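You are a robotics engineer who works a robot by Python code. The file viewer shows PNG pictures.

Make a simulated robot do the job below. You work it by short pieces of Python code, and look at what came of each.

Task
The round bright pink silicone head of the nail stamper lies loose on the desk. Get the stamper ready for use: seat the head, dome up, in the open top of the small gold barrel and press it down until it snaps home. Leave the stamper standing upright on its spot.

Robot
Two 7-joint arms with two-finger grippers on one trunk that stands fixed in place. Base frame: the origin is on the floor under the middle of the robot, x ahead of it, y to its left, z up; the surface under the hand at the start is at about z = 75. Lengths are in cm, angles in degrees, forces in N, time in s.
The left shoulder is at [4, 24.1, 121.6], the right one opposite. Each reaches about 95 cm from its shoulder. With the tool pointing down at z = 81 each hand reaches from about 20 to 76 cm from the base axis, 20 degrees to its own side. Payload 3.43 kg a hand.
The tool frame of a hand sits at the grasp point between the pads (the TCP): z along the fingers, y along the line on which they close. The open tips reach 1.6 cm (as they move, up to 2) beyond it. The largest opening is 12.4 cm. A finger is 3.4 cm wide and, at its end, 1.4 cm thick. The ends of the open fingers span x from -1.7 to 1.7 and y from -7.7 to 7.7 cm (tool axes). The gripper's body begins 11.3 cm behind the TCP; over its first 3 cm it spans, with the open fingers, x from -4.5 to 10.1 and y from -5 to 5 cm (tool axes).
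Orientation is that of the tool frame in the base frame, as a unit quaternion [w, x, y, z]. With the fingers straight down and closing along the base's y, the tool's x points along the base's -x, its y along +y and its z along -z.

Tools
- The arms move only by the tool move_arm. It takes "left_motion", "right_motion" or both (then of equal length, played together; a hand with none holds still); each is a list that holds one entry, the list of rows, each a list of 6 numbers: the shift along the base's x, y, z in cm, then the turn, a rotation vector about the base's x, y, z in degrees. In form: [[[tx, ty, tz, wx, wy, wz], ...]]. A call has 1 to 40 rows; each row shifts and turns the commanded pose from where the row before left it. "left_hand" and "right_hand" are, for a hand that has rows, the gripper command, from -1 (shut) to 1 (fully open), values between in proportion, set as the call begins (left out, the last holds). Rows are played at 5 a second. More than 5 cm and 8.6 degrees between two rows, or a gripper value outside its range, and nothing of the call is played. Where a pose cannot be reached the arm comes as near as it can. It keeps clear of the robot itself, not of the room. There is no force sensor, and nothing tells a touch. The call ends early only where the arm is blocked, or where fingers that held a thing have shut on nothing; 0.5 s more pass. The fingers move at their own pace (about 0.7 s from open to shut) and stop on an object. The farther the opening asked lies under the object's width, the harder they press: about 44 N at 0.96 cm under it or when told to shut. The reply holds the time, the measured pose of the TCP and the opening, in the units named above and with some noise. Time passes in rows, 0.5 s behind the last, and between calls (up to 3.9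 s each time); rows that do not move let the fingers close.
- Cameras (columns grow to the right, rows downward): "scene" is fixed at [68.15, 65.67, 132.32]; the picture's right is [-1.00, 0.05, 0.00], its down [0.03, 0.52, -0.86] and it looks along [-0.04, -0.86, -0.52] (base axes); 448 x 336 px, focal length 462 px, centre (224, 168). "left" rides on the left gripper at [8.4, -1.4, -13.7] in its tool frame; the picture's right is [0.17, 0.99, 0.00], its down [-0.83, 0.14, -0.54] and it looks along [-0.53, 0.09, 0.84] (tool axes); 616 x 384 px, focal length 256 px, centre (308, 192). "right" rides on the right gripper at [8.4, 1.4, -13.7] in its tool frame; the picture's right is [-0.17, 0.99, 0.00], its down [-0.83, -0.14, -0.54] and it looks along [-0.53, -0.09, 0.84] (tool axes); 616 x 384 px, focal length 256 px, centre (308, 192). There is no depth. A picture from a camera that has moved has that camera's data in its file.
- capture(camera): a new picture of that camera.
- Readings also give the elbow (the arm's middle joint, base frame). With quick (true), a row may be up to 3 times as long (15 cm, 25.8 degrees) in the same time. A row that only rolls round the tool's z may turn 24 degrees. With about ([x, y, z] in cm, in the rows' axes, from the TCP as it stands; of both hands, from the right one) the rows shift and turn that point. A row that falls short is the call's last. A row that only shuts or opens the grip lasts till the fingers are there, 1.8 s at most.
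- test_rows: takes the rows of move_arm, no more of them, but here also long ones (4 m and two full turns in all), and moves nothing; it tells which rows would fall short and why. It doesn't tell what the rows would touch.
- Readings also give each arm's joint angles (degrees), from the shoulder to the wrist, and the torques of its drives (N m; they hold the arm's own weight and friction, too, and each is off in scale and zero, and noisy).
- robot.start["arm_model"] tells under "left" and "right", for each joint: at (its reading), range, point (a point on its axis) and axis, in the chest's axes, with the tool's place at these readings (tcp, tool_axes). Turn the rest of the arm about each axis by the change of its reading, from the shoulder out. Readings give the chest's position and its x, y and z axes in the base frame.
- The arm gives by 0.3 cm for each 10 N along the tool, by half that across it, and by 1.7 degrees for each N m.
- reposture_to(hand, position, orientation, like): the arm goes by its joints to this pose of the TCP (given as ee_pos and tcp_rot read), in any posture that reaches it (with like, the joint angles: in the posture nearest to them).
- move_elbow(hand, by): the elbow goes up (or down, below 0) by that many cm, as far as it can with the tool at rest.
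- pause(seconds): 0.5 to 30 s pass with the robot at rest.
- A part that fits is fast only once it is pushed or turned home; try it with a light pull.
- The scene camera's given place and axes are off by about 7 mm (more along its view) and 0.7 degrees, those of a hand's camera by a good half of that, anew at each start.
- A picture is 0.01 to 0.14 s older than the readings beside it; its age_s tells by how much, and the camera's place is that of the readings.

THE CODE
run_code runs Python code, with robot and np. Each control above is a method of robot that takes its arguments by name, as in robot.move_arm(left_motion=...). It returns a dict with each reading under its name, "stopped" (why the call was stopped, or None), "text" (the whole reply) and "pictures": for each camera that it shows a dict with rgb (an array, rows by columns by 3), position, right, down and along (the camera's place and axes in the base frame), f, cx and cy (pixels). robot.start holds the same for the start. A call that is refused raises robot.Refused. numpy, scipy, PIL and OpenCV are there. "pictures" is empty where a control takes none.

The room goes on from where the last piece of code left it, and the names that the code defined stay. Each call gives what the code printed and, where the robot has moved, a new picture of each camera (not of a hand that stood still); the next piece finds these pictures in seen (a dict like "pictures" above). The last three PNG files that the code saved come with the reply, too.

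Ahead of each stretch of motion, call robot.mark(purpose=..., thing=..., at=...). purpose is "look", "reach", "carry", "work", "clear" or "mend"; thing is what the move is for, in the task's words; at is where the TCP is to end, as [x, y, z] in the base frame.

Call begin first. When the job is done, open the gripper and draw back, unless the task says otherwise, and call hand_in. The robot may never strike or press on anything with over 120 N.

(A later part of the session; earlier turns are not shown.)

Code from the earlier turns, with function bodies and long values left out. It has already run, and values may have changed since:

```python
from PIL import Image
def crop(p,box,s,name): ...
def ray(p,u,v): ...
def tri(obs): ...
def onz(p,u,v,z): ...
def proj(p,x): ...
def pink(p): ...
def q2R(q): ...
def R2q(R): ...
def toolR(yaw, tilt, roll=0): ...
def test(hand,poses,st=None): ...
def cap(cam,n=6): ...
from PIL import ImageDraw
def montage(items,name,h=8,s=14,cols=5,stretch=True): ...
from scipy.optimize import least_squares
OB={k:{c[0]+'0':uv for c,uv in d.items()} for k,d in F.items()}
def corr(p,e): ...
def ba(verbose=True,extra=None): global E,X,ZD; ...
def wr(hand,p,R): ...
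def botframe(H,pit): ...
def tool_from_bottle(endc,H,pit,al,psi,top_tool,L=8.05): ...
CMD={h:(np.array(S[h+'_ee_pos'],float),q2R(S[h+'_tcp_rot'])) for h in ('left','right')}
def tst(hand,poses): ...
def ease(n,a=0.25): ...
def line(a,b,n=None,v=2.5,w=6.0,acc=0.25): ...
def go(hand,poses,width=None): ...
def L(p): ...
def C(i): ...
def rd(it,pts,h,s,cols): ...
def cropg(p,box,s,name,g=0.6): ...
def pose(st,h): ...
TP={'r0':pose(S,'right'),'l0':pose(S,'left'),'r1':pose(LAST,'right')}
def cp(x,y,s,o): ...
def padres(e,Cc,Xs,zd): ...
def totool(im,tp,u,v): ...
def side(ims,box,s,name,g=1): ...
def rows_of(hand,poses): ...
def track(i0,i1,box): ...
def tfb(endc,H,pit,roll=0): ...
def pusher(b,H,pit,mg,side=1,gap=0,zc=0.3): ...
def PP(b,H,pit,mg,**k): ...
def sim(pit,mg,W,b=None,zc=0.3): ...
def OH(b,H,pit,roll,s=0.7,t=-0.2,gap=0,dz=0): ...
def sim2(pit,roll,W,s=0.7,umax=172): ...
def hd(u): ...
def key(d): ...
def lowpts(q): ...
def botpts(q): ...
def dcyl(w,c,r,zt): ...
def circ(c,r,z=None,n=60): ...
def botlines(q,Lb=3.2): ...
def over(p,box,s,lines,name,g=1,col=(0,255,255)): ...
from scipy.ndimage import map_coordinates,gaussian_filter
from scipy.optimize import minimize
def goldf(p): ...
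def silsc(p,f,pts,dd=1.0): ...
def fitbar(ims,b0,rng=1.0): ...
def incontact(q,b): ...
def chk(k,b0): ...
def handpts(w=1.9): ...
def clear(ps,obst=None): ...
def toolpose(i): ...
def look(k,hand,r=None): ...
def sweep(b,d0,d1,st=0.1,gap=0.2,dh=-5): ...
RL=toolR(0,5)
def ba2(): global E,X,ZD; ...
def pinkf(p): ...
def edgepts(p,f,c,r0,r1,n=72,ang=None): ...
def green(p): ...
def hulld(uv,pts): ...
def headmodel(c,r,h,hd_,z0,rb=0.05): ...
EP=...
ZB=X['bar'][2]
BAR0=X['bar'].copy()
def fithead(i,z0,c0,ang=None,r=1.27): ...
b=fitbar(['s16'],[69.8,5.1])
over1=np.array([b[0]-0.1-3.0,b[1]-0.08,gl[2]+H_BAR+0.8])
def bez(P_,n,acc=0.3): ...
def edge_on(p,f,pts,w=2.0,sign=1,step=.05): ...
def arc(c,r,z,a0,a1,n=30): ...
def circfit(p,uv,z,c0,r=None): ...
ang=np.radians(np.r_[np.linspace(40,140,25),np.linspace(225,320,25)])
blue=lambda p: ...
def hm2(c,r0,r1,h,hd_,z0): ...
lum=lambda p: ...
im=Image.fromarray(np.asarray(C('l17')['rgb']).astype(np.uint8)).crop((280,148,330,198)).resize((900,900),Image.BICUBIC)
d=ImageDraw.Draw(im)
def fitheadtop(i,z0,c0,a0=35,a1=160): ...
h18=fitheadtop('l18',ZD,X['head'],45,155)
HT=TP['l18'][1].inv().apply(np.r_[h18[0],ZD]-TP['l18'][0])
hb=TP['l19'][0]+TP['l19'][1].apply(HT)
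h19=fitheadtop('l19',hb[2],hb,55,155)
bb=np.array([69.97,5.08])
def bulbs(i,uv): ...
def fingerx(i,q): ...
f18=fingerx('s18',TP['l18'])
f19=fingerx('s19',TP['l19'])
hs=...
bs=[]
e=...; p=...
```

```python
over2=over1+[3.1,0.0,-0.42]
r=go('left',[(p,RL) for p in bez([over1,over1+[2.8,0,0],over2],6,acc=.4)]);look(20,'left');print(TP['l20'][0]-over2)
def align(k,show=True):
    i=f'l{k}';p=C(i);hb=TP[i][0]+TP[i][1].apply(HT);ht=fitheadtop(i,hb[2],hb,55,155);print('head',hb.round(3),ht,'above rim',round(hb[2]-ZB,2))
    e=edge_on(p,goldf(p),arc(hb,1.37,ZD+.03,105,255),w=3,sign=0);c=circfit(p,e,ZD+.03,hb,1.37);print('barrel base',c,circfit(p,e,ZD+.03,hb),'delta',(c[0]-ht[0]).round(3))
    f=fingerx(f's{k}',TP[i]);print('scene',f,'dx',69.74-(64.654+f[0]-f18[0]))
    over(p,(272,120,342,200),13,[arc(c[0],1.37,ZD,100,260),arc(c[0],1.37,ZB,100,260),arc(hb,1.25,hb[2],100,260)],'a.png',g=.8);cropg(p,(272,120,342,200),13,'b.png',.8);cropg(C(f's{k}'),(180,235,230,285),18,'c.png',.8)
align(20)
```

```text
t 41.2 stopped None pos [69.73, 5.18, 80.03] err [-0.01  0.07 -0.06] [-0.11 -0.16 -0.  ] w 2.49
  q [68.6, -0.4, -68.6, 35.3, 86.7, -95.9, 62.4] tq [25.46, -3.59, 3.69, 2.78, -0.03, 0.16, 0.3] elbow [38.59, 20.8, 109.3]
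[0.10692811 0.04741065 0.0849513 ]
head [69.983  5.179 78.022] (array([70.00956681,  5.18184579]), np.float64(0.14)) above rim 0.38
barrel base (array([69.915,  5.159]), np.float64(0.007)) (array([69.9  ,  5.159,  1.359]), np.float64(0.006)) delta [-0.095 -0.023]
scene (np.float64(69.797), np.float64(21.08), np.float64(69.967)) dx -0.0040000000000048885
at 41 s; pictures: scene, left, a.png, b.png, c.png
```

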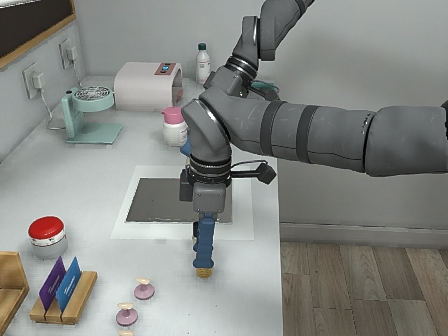

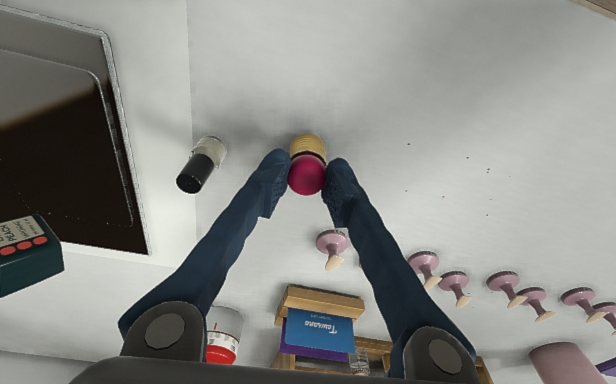

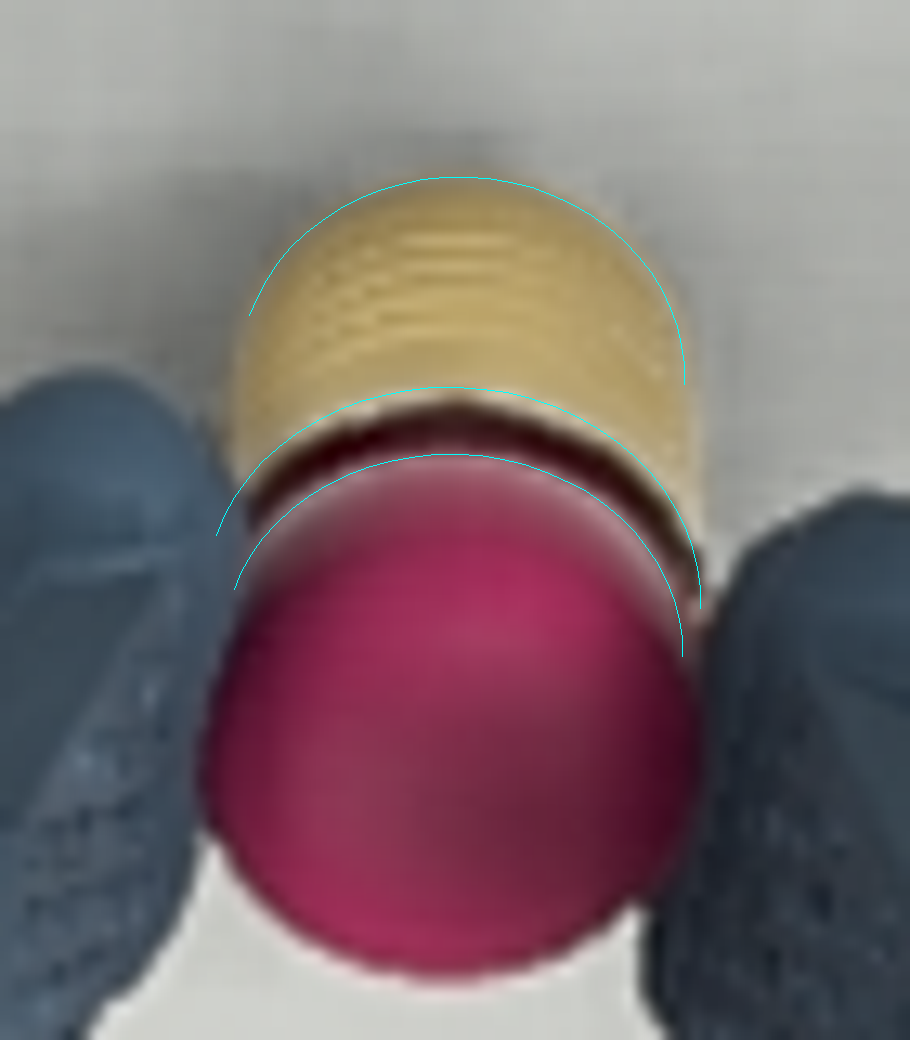

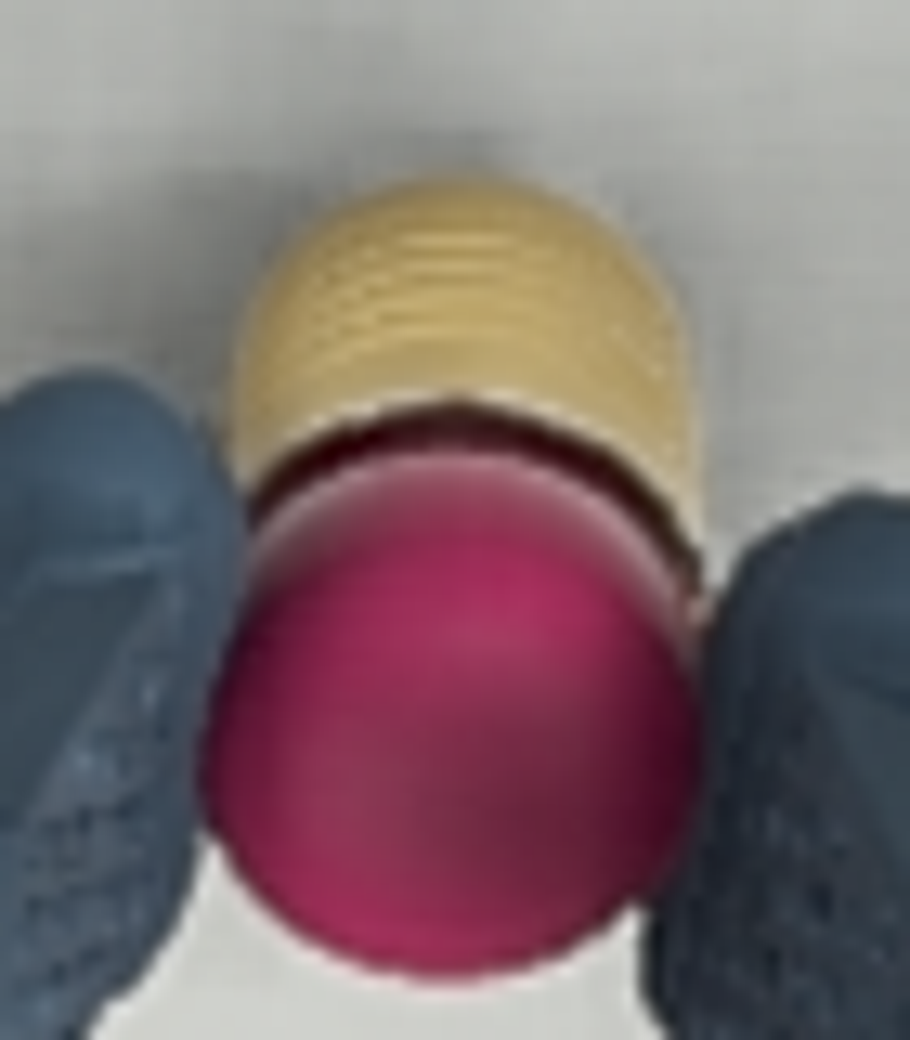

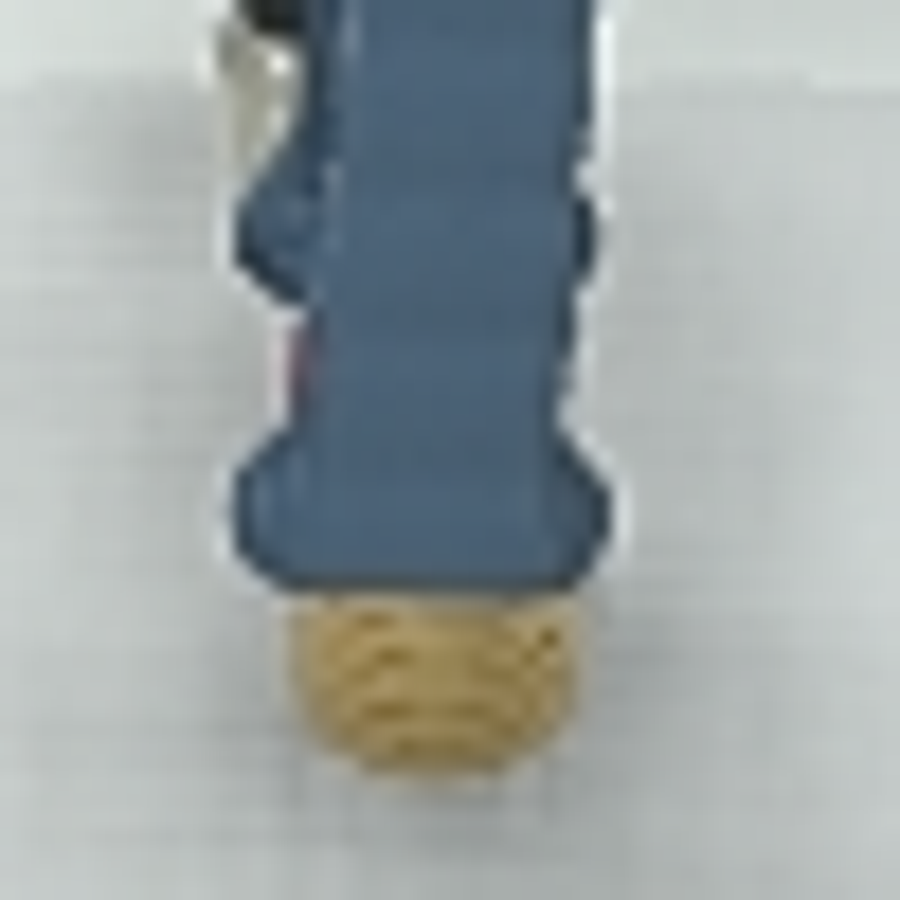

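```python
ins=over2+[-0.04,-0.02,-0.62]
r=go('left',line(CMD['left'],(ins,RL),n=4,acc=.2));look(21,'left');print(TP['l21'][0]-ins);align(21)
```

```text
t 42.6 stopped None pos [69.71, 5.1, 79.5] err [0.01 0.01 0.03] [ 0.   -0.16 -0.11] w 2.49
  q [68.2, -0.6, -68.8, 35.0, 86.2, -95.1, 62.0] tq [25.47, -3.36, 3.66, 2.84, -0.04, -0.02, 0.37] elbow [38.49, 20.9, 108.98]
[-0.07716792  0.06240445  0.15943604]
head [69.762  5.177 77.477] (array([69.80323306,  5.18181389]), np.float64(0.14)) above rim -0.17
barrel base (array([69.794,  5.144]), np.float64(0.008)) (array([69.776,  5.144,  1.355]), np.float64(0.007)) delta [-0.009 -0.038]
scene (np.float64(69.793), np.float64(21.09), np.float64(69.744)) dx -1.4210854715202004e-14
at 43 s; pictures: scene, left, a.png, b.png, c.png
```

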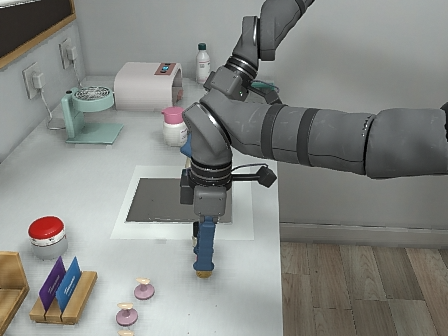

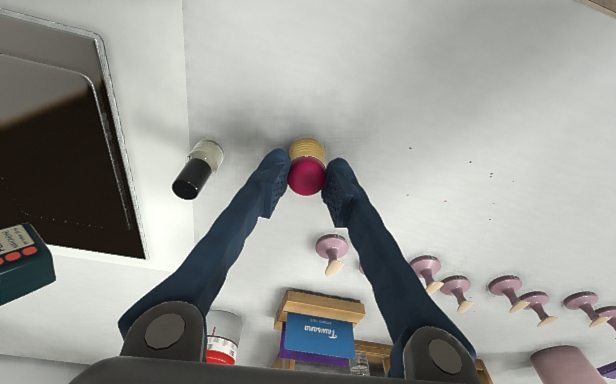

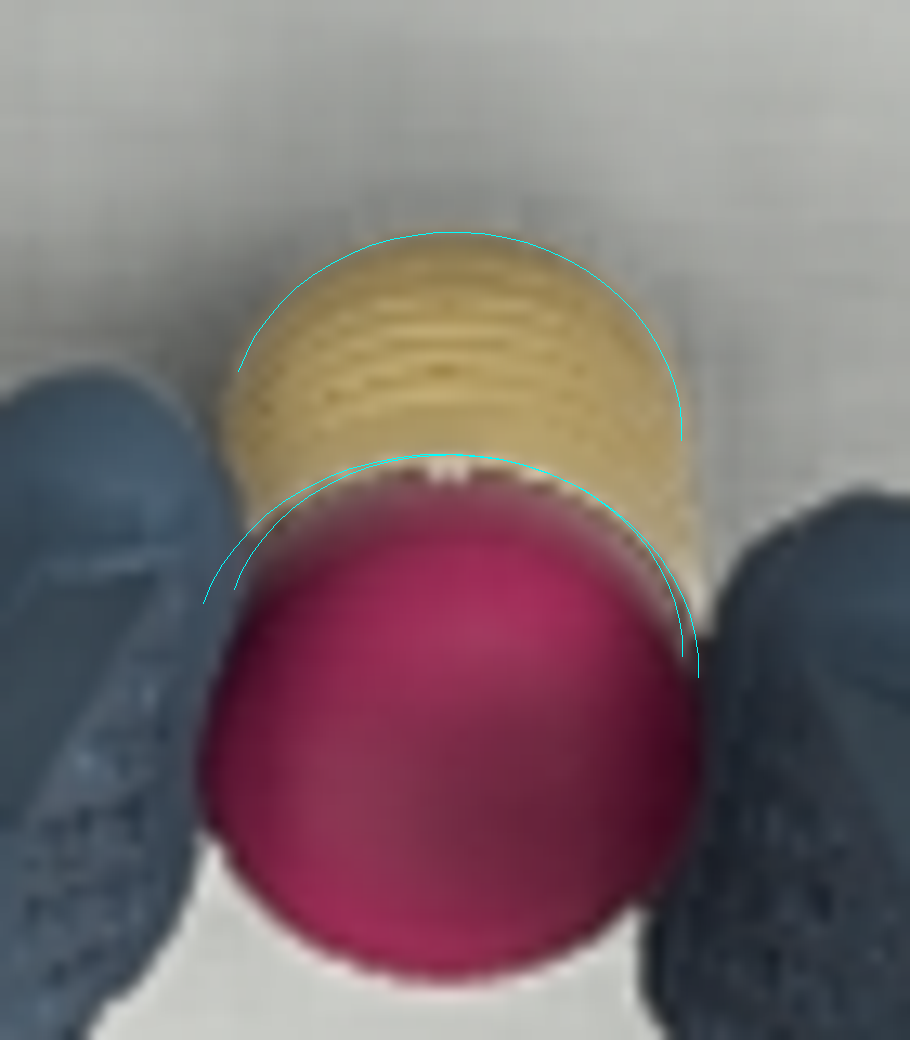

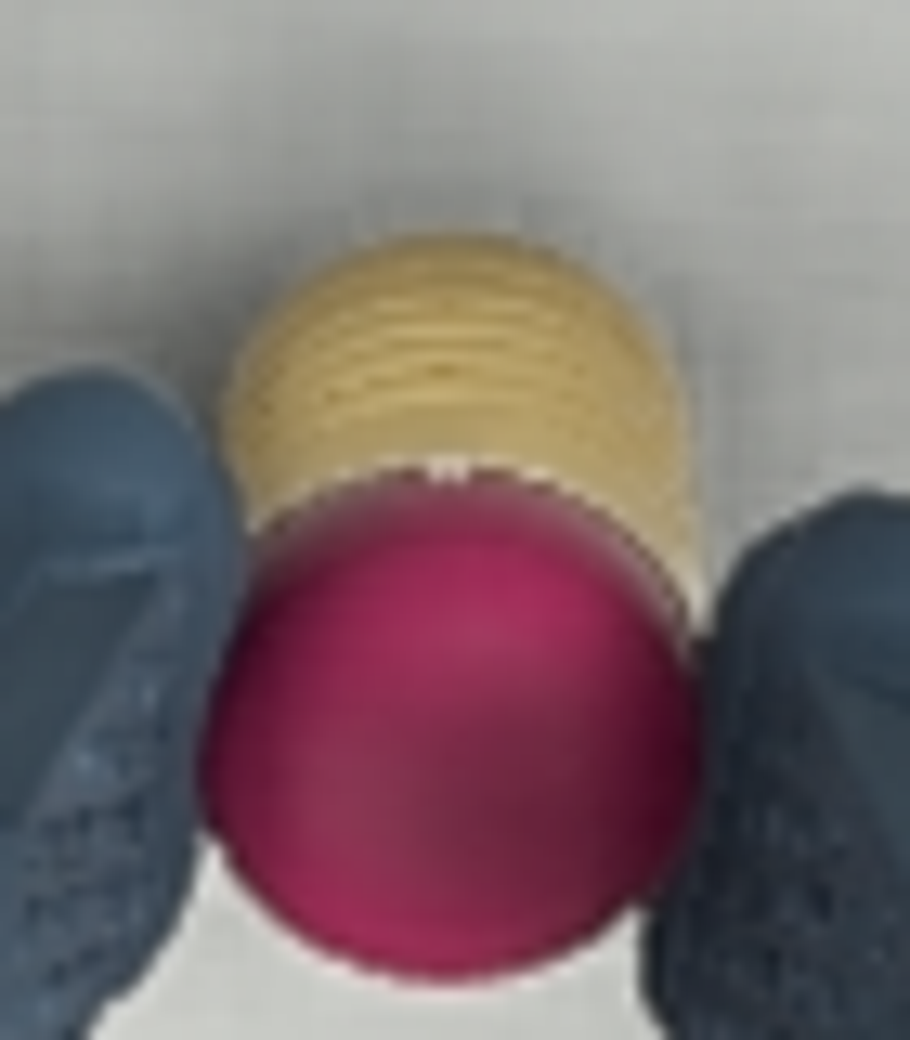

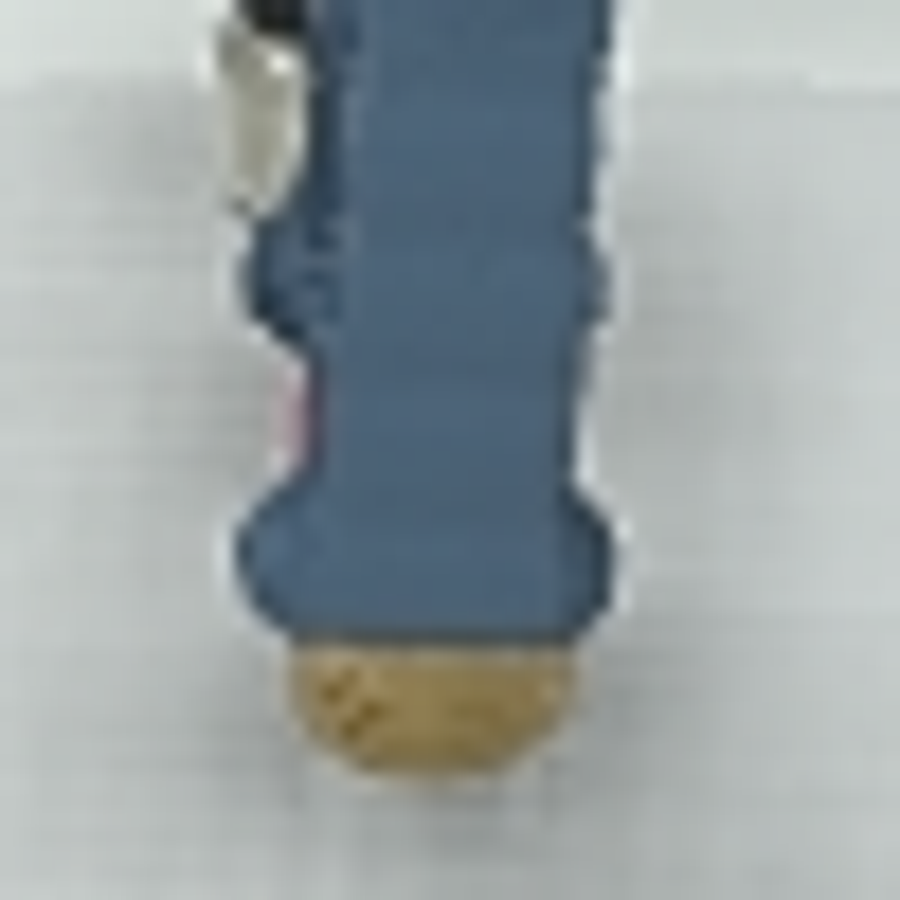

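```python
ins2=ins+[0,-0.02,-0.38]
r=go('left',line(CMD['left'],(ins2,RL),n=2,acc=.2));look(22,'left');print(TP['l22'][0]-ins2);align(22)
side(['l20','l21','l22'],(277,125,337,205),7,'a.png',0.8)
```

```text
t 43.3 stopped None pos [69.65, 5.08, 79.34] err [-0.05  0.01  0.25] [-0.11 -0.16 -0.12] w 2.49
  q [68.2, -0.8, -68.7, 34.4, 86.0, -94.7, 61.6] tq [22.19, -3.18, 2.09, 2.33, -0.01, 0.45, 0.29] elbow [38.35, 20.89, 108.92]
[0.04292488 0.11525408 0.34834427]
head [69.884  5.21  77.286] (array([69.92955011,  5.21849377]), np.float64(0.14)) above rim -0.36
barrel base (array([69.878,  5.187]), np.float64(0.008)) (array([69.863,  5.187,  1.358]), np.float64(0.007)) delta [-0.052 -0.031]
scene (np.float64(69.801), np.float64(21.03), np.float64(69.862)) dx -0.007999999999995566
at 43 s; pictures: scene, b.png, c.png, a.png
```

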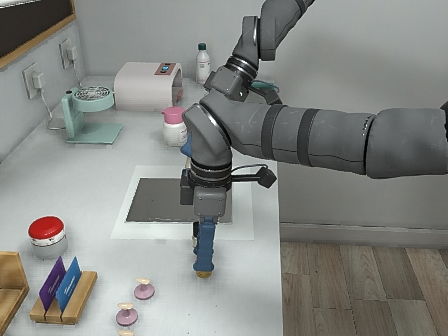

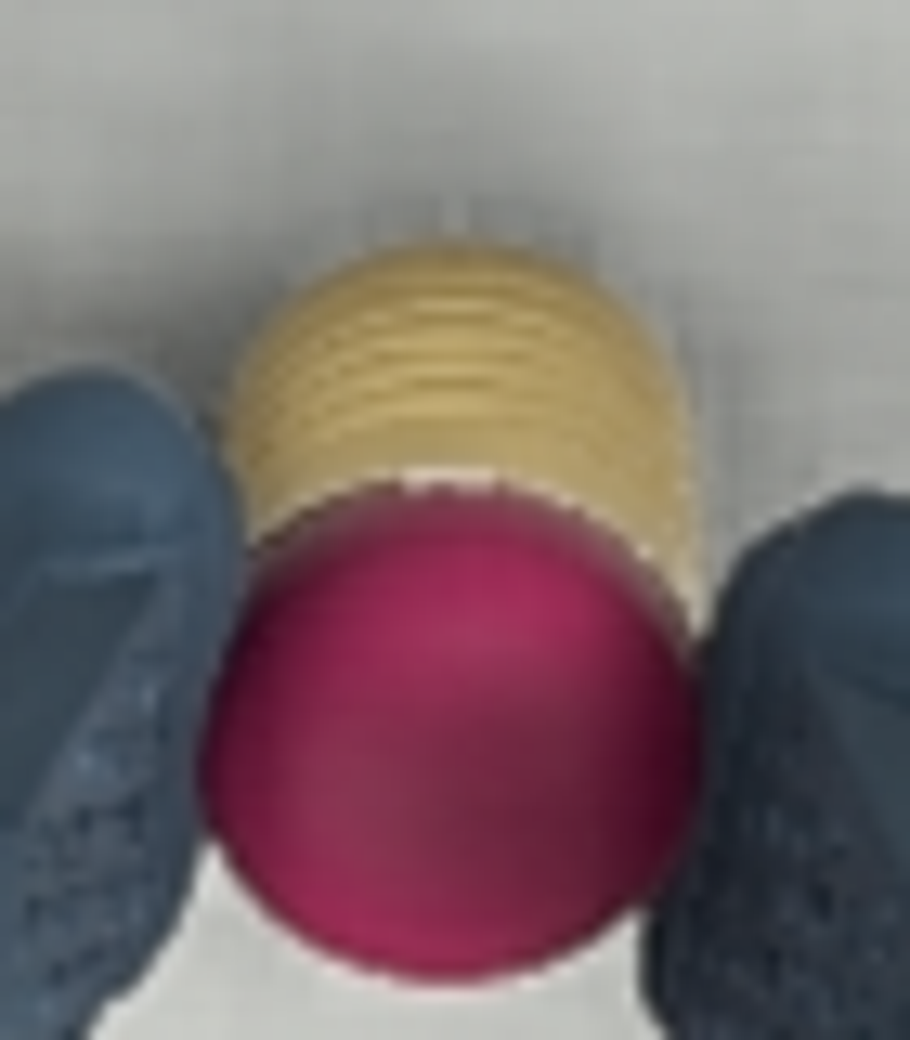

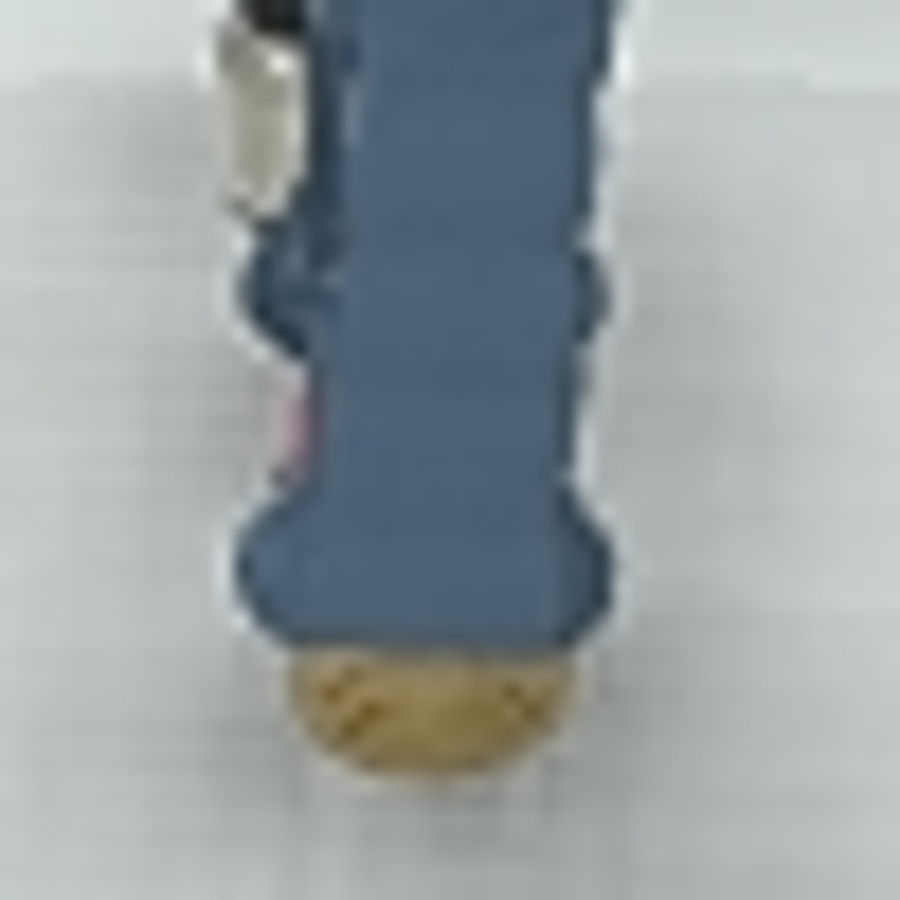

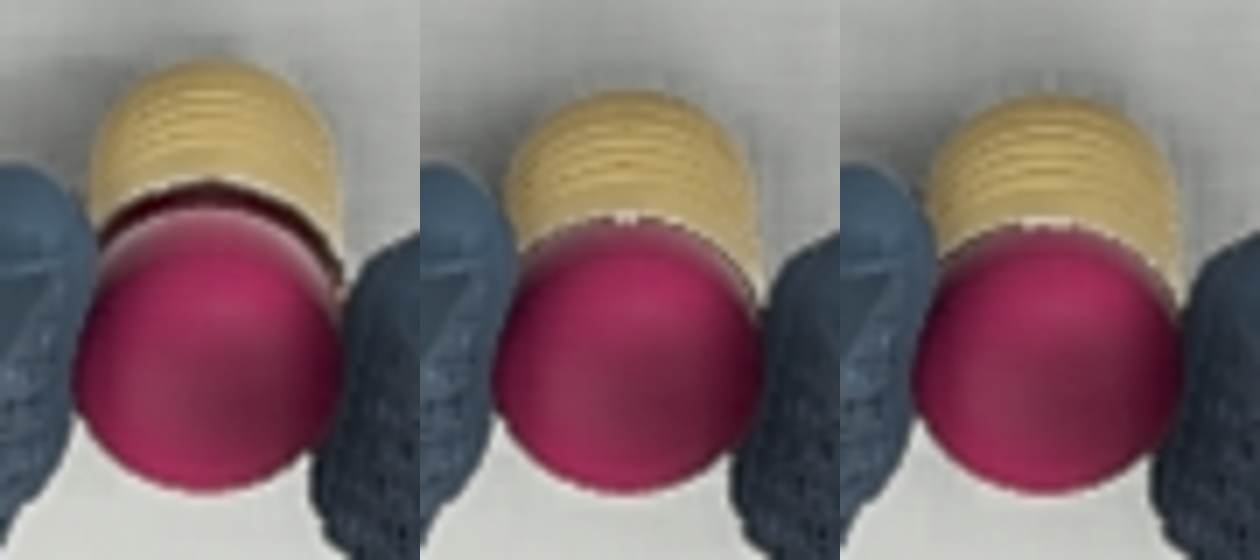

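```python
top=np.array([ins2[0]-0.03,ins2[1],81.6])
robot.mark(purpose='reach',thing='dome of the pink silicone head',at=L(top))
r=go('left',[CMD['left']],width=3.4)
r=go('left',line(CMD['left'],(top,RL),n=3,acc=.3));look(23,'left');print(TP['l23'][0]-top)
cropg(C('l23'),(272,105,342,195),11,'a.png',.8);cropg(C('s23'),(180,235,230,285),18,'c.png',.8)
```

```text
t 44.1 stopped None pos [69.63, 5.1, 78.99] err [-0.07  0.03 -0.1 ] [-0.11 -0.16 -0.12] w 3.35
  q [68.0, -1.0, -68.8, 34.0, 85.8, -94.2, 61.2] tq [25.92, -2.19, 3.29, 4.14, -0.03, 0.19, 0.51] elbow [38.05, 20.38, 109.05]
t 45.3 stopped None pos [69.64, 5.09, 81.6] err [-0.03  0.02  0.  ] [-0.11 -0.16 -0.12] w 3.35
  q [69.1, 0.7, -67.8, 38.5, 87.6, -98.7, 65.0] tq [26.24, -3.12, 4.44, 3.75, 0.07, 0.05, 0.28] elbow [38.72, 21.37, 109.46]
[0.18762958 0.03698412 0.01672964]
at 45 s; pictures: scene, left, a.png, c.png
```

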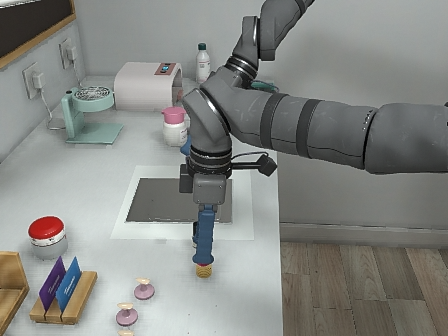

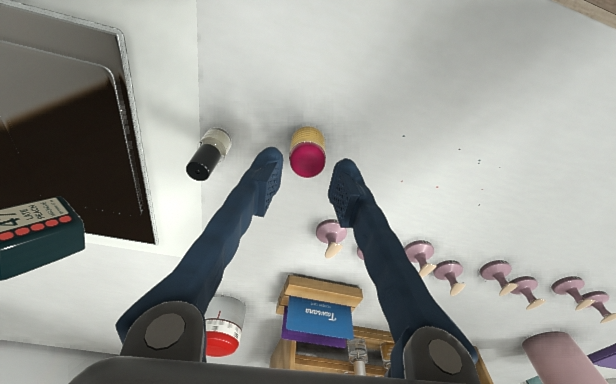

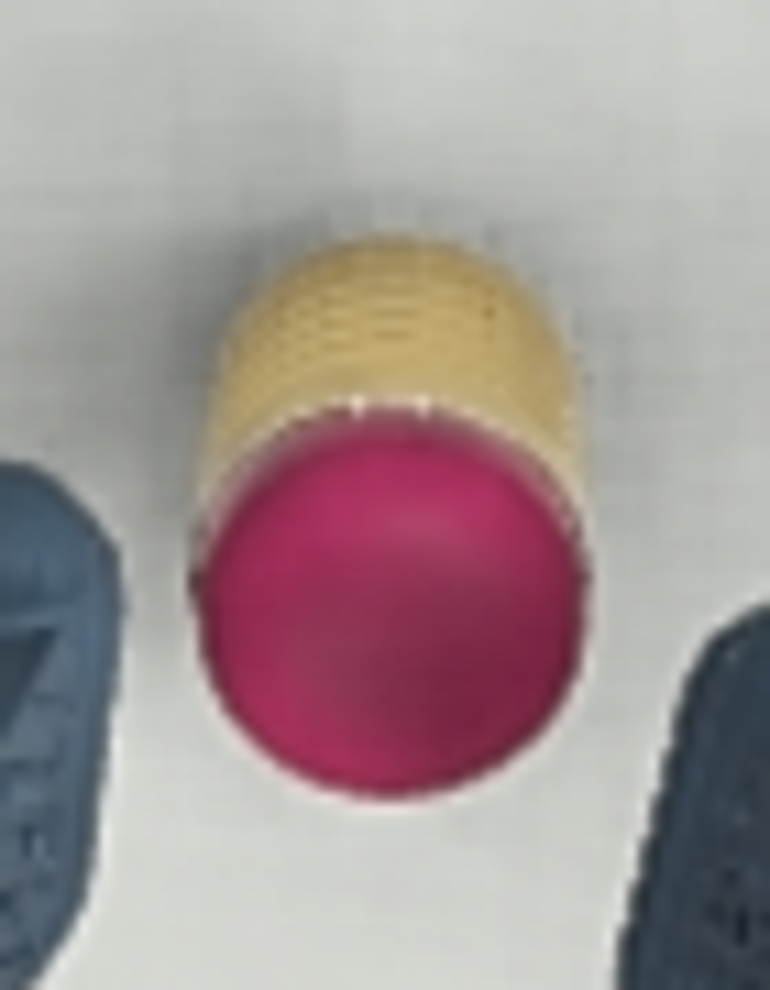

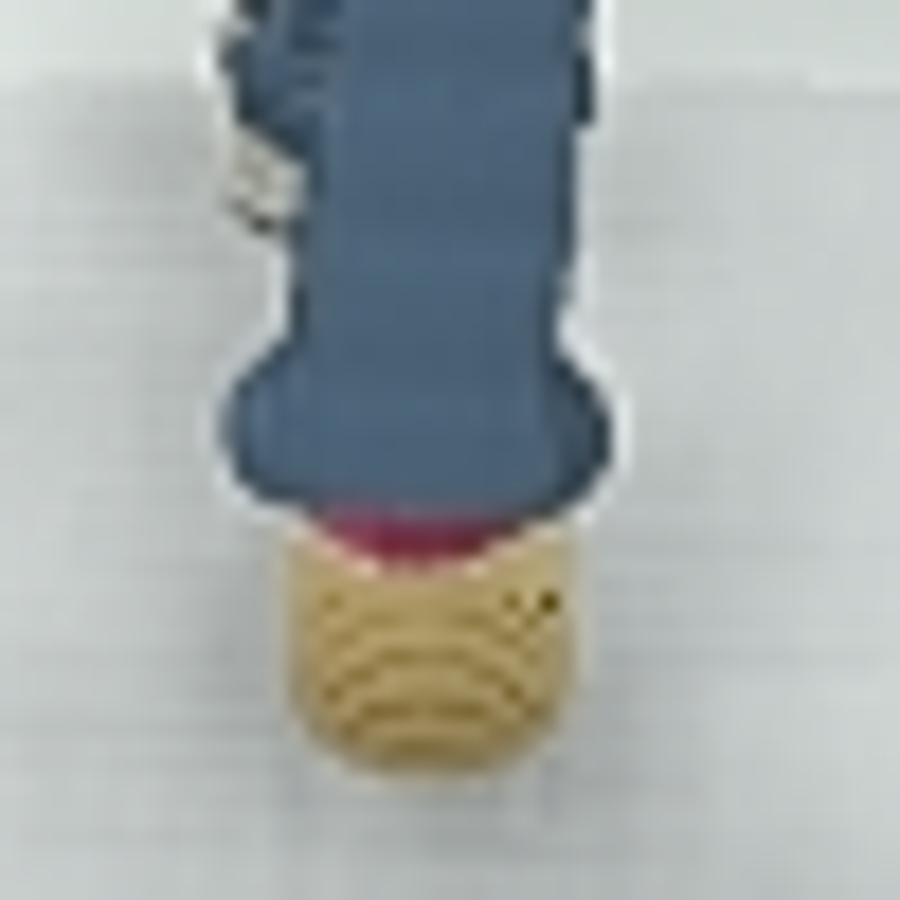

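```python
def depth(i,b0=(69.85,5.15)):
    p=C(i);c=np.array(b0)
    for _ in range(2): e=edge_on(p,goldf(p),arc(c,1.37,ZD+.03,105,255),w=3,sign=0);c=circfit(p,e,ZD+.03,c,1.37)[0]
    uv=proj(p,np.r_[c,ZB+.4]);rp=1.29*p['f']/np.linalg.norm(np.r_[c,ZB+.4]-p['position'])
    ep=edgepts(p,lum(p),uv,rp*.65,rp*1.25,ang=np.radians(np.linspace(50,140,30)))
    s=least_squares(lambda x:hulld(proj(p,hm2(c,1.21,1.305,1.13,.4,ZB-x[0])),ep),[.6],diff_step=1e-3,loss='soft_l1',f_scale=.2);return c,s.x.round(2),np.std(s.fun).round(2)
print(depth('l21'),depth('l22'),depth('l23'))
p=C('l19');bb=np.array([70.04,5.11]);e=edge_on(p,lum(p),arc(bb,1.29,ZB-1.0,-40,50),w=1.8,sign=0)
print('floor depth',least_squares(lambda x:np.array([np.linalg.norm(onz(p,u,v,ZB-x[0])[:2]-bb)-1.31 for u,v in e]),[1.0]).x)
robot.mark(purpose='work',thing='pink silicone head, pressed home in the gold barrel',at=L([top[0],top[1],79.4]))
r=go('left',[CMD['left']],width=0)
pr=np.array([top[0],top[1],80.2])
r=go('left',line(CMD['left'],(pr,RL),n=5,acc=.3));look(24,'left')
pr=np.array([top[0]+.03,top[1],79.5])
r=go('left',line(CMD['left'],(pr,RL),n=4,acc=.2));look(25,'left')
side(['l23','l24','l25'],(272,115,342,205),6,'a.png',0.8);side(['s23','s24','s25'],(184,235,224,285),10,'b.png',0.8)
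```

```text
(array([69.794,  5.144]), array([0.15]), np.float64(0.22)) (array([69.877,  5.187]), array([0.29]), np.float64(0.18)) (array([69.974,  5.135]), array([0.34]), np.float64(0.23))
floor depth [0.9639053]
t 46.1 stopped None pos [69.65, 5.08, 81.61] err [-0.02  0.01  0.01] [-0.11 -0.16 -0.12] w 0.0
  q [69.1, 0.7, -67.8, 38.5, 87.6, -98.7, 65.0] tq [25.81, -2.57, 3.83, 3.68, -0.1, 0.17, 0.25] elbow [38.72, 21.37, 109.46]
t 47.4 stopped None pos [69.71, 5.22, 80.47] err [0.04 0.15 0.27] [-0.11 -0.27 -0.12] w 0.0
  q [68.4, 0.1, -67.9, 36.8, 86.4, -96.8, 63.4] tq [22.78, -2.14, 2.48, 2.67, -0.14, 0.13, 0.31] elbow [38.35, 21.18, 109.14]
t 48.6 stopped None pos [69.77, 5.08, 79.93] err [0.07 0.01 0.43] [-0.11 -0.27 -0.12] w 0.0
  q [68.2, -0.5, -67.9, 35.4, 85.7, -95.7, 62.3] tq [19.82, -2.76, 2.5, 2.26, 0.31, 0.26, 0.41] elbow [38.47, 20.92, 109.01]
at 49 s; pictures: scene, left, a.png, b.png
```

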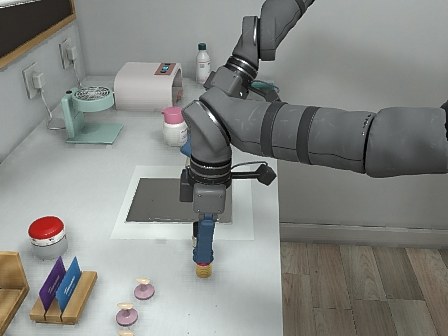

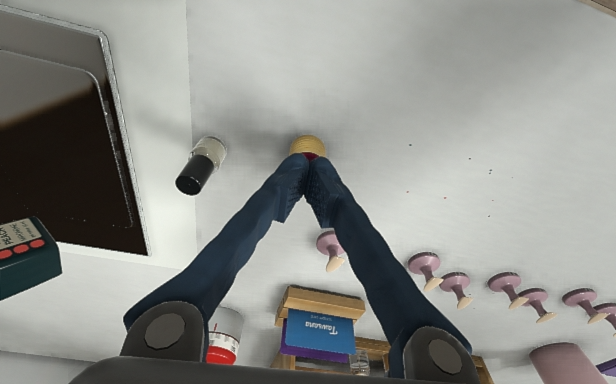

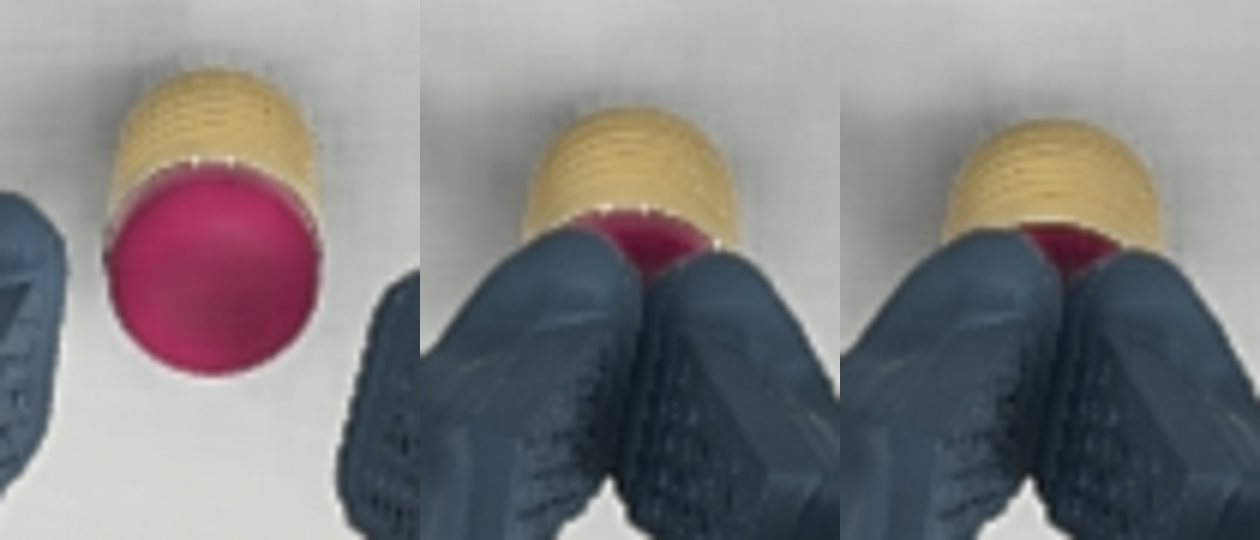

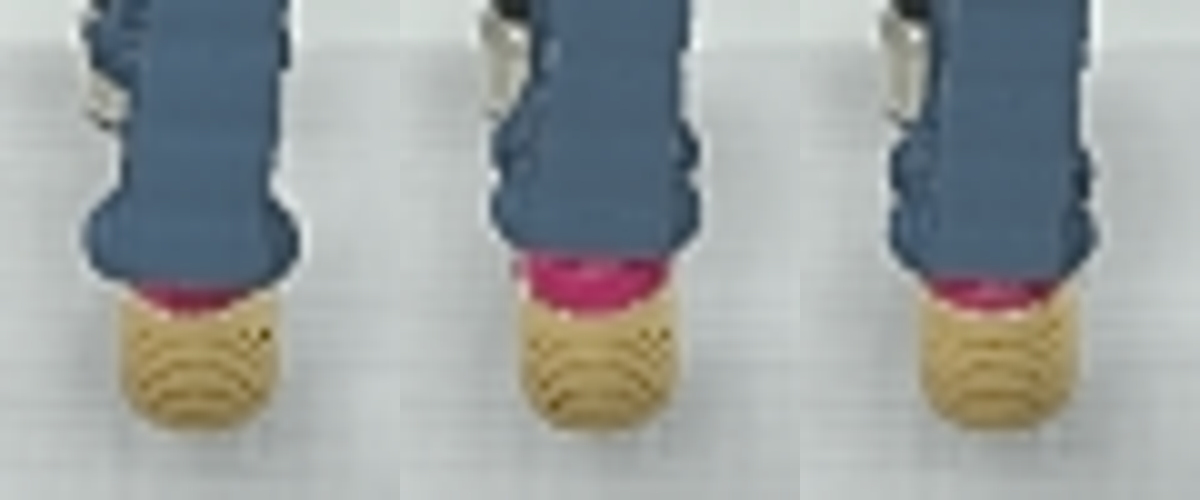

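```python
pr=np.array([top[0]+.05,top[1],79.0])
r=go('left',line(CMD['left'],(pr,RL),n=3,acc=.2));look(26,'left')
side(['l24','l25','l26'],(272,115,342,205),6,'a.png',0.8);side(['s24','s25','s26'],(184,235,224,285),10,'b.png',0.8)
for a_,b_ in (('s24','s25'),('s25','s26')): print(track(a_,b_,(192,180,228,222)))
```

```text
t 49.6 stopped None pos [69.76, 4.98, 79.76] err [ 0.04 -0.09  0.76] [ 0.01 -0.39 -0.23] w 0.0
  q [68.4, -1.1, -67.8, 34.2, 85.5, -95.3, 61.6] tq [15.74, -2.85, 1.15, 0.87, 0.14, 0.63, 0.46] elbow [38.35, 20.67, 109.48]
(0.884, array([-0.55,  2.26]))
(0.99, array([-0.42, -0.05]))
at 50 s; pictures: scene, a.png, b.png
```

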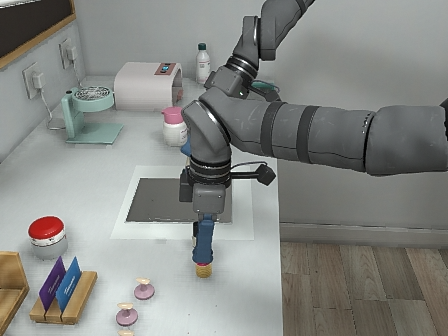

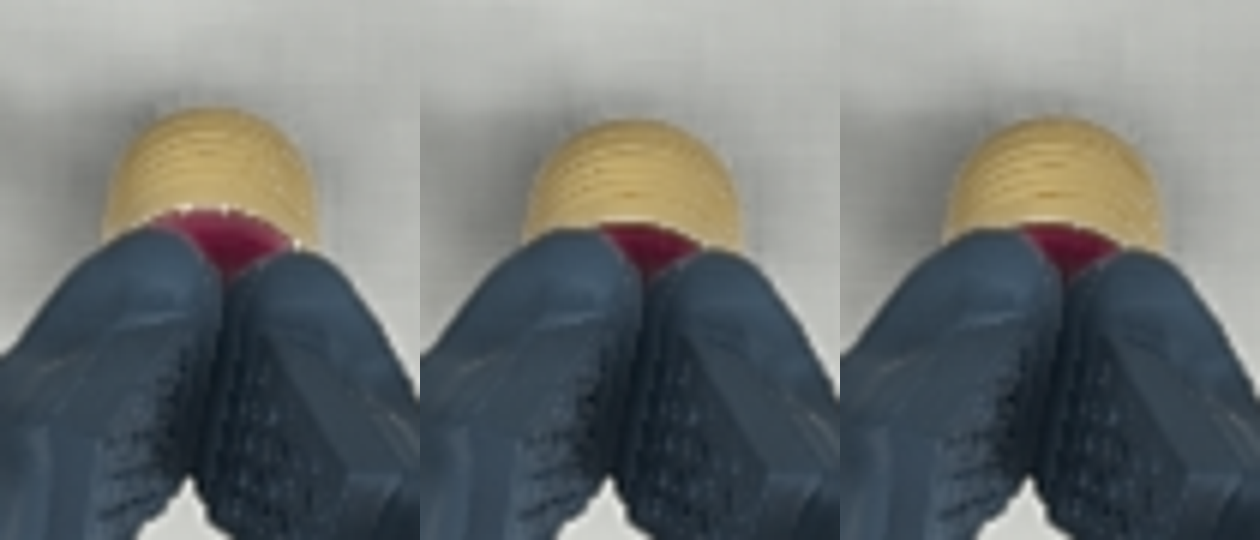

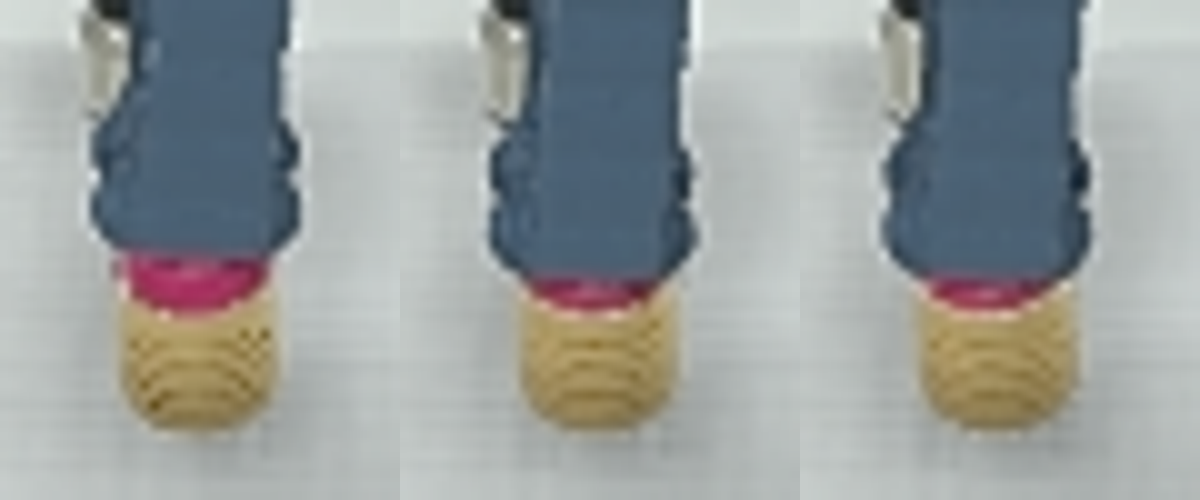

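```python
pr=np.array([top[0]+.03,top[1]+.02,78.55])
r=go('left',line(CMD['left'],(pr,RL),n=2,acc=.2));look(27,'left');print(track('s26','s27',(192,180,228,222)))
up=np.array([top[0],top[1],81.0])
robot.mark(purpose='clear',thing='pink silicone head',at=L(up))
r=go('left',line(CMD['left'],(up,RL),n=4,acc=.3))
r=go('left',[CMD['left']],width=3.4);look(28,'left')
print(depth('l28'))
side(['l23','l27','l28'],(272,115,342,205),6,'a.png',0.8);side(['s26','s27','s28'],(184,235,224,285),10,'b.png',0.8);cropg(C('l28'),(277,122,337,190),14,'c.png',.8)
```

```text
t 50.3 stopped None pos [69.81, 4.96, 79.74] err [ 0.11 -0.13  1.19] [-0.1  -0.39 -0.23] w 0.0
  q [68.4, -1.4, -67.7, 33.5, 85.4, -94.9, 61.0] tq [12.17, -2.09, -0.36, 0.03, -0.22, 0.86, 0.34] elbow [38.3, 20.42, 109.58]
(0.983, array([-0.16,  0.03]))
t 51.7 stopped None pos [69.65, 5.03, 80.82] err [-0.02 -0.04 -0.18] [-0.11 -0.16 -0.12] w 0.0
  q [68.5, 0.3, -67.1, 37.5, 86.3, -97.9, 64.1] tq [26.89, -3.46, 4.07, 4.26, -0.04, -0.03, 0.25] elbow [38.43, 21.65, 109.31]
t 52.7 stopped None pos [69.65, 5.02, 80.83] err [-0.02 -0.05 -0.17] [-0.11 -0.16 -0.12] w 3.37
  q [68.6, 0.2, -67.1, 37.5, 86.4, -97.9, 64.1] tq [25.2, -2.23, 3.24, 3.77, -0.04, 0.06, 0.43] elbow [38.43, 21.65, 109.31]
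(array([69.869,  5.118]), array([0.93]), np.float64(0.12))
at 53 s; pictures: scene, left, a.png, b.png, c.png
```

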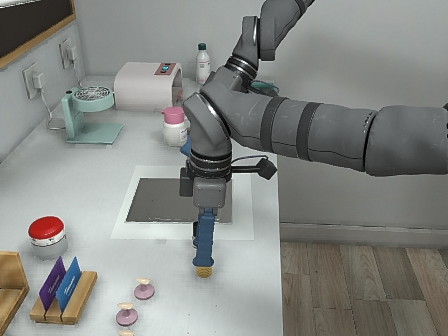

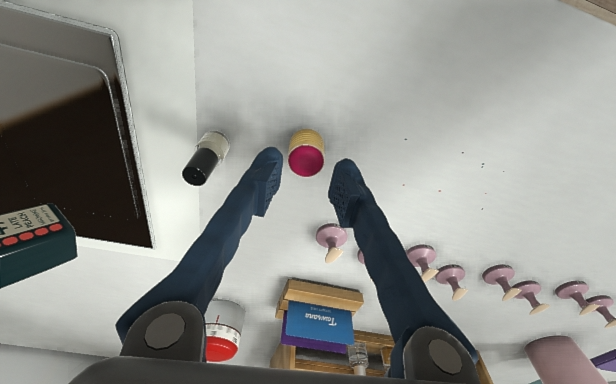

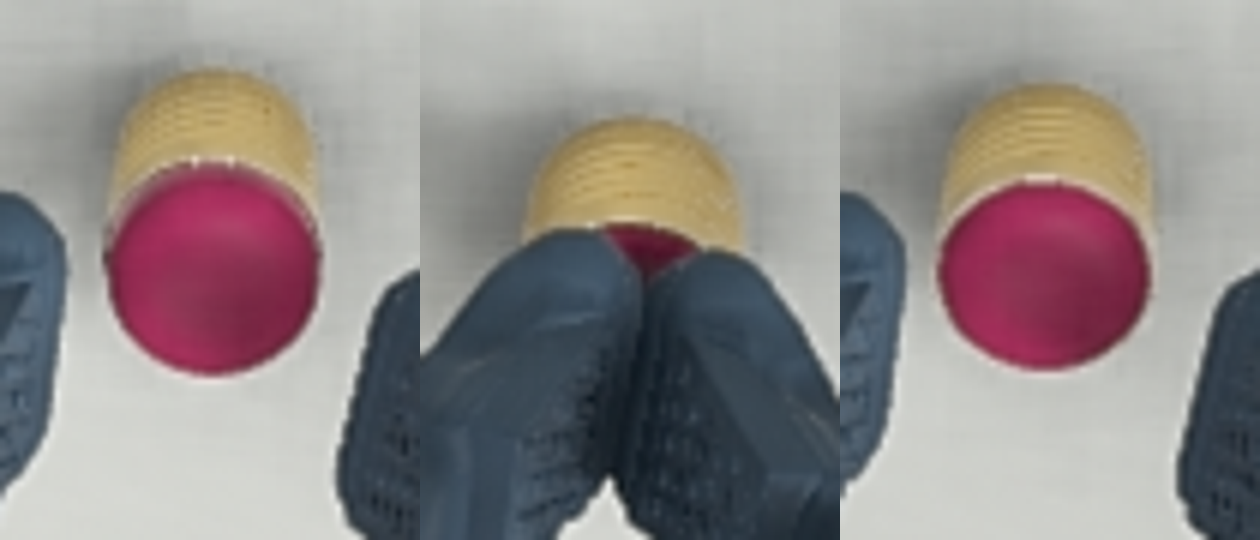

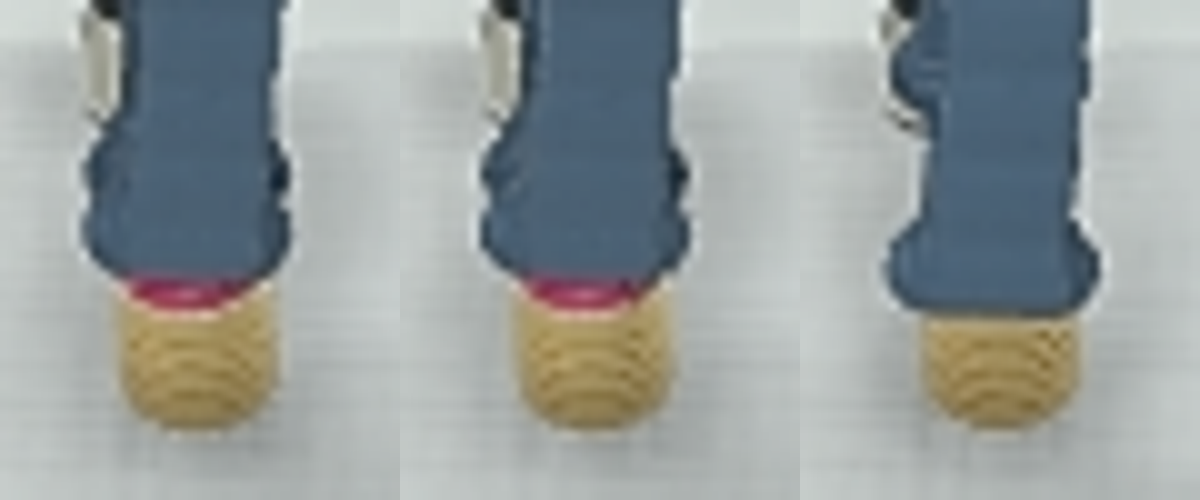

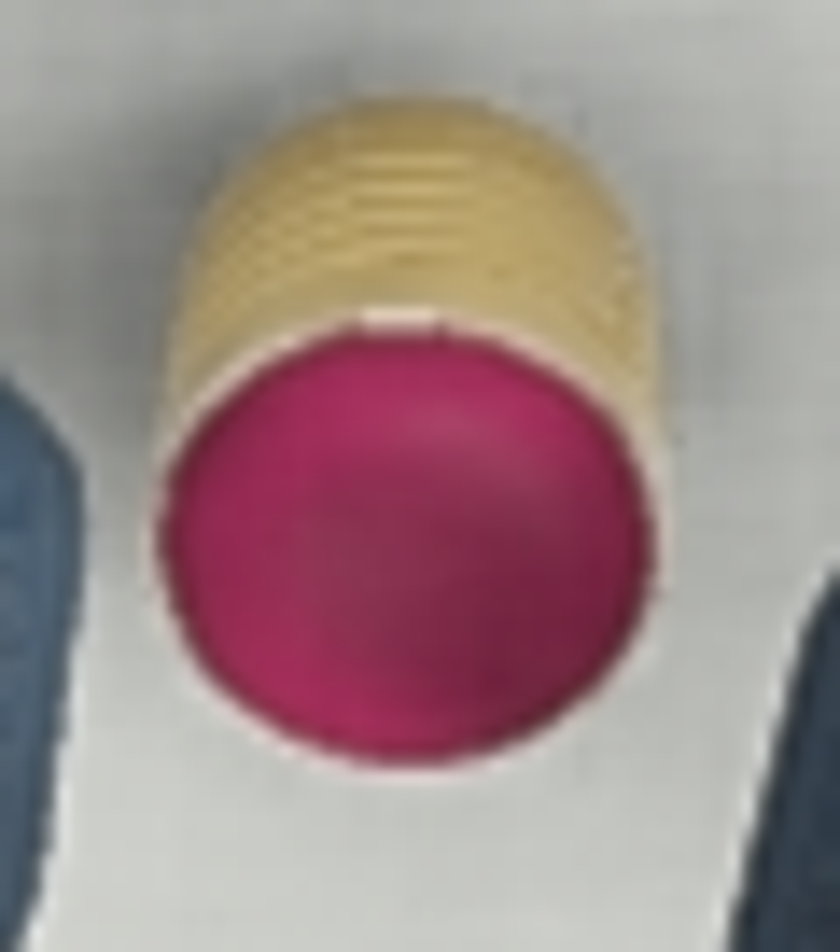

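```python
for i,b0 in (('r13',(75.95,3.955)),('r14',(69.564,5.03))):
    p=C(i);az=hd(np.r_[b0,0]-p['position'])
    e=edge_on(p,lum(p),arc(b0,1.29,ZB,0,355,72),w=1.2,sign=0);c,sd=circfit(p,e,ZB,b0)
    e2=edge_on(p,blue(p),arc(c,c[2],ZB-1.0,az-35,az+35),w=2.2,sign=0)
    s=least_squares(lambda x:np.array([np.linalg.norm(onz(p,u,v,ZB-x[0])[:2]-c[:2])-c[2] for u,v in e2]),[1.0],loss='soft_l1',f_scale=.03);print(i,c,sd,'floor',s.x,np.std(s.fun).round(3))
    over(p,(245,55,315,125),12,[circ(c,c[2],ZB),arc(c,c[2],ZB-s.x[0],az-50,az+50)],i+'.png')
# push-back options at the final spot
for H in (40,45,50,55,58):
    print(H,[(pit,round(float(wr('right',*PP(BAR0,H,pit,0.2,side=-1,gap=0.0))),2)) for pit in (22,27,32)])
```

```text
r13 [76.086  3.989  1.324] 0.032 floor [0.9523587] 0.014
r14 [69.697  5.026  1.332] 0.037 floor [0.96483783] 0.015
40 [(22, 69.01), (27, 68.91), (32, 69.11)]
45 [(22, 69.23), (27, 69.06), (32, 69.19)]
50 [(22, 69.74), (27, 69.49), (32, 69.54)]
55 [(22, 70.52), (27, 70.2), (32, 70.14)]
58 [(22, 71.13), (27, 70.75), (32, 70.63)]
at 53 s; pictures: r13.png, r14.png
```

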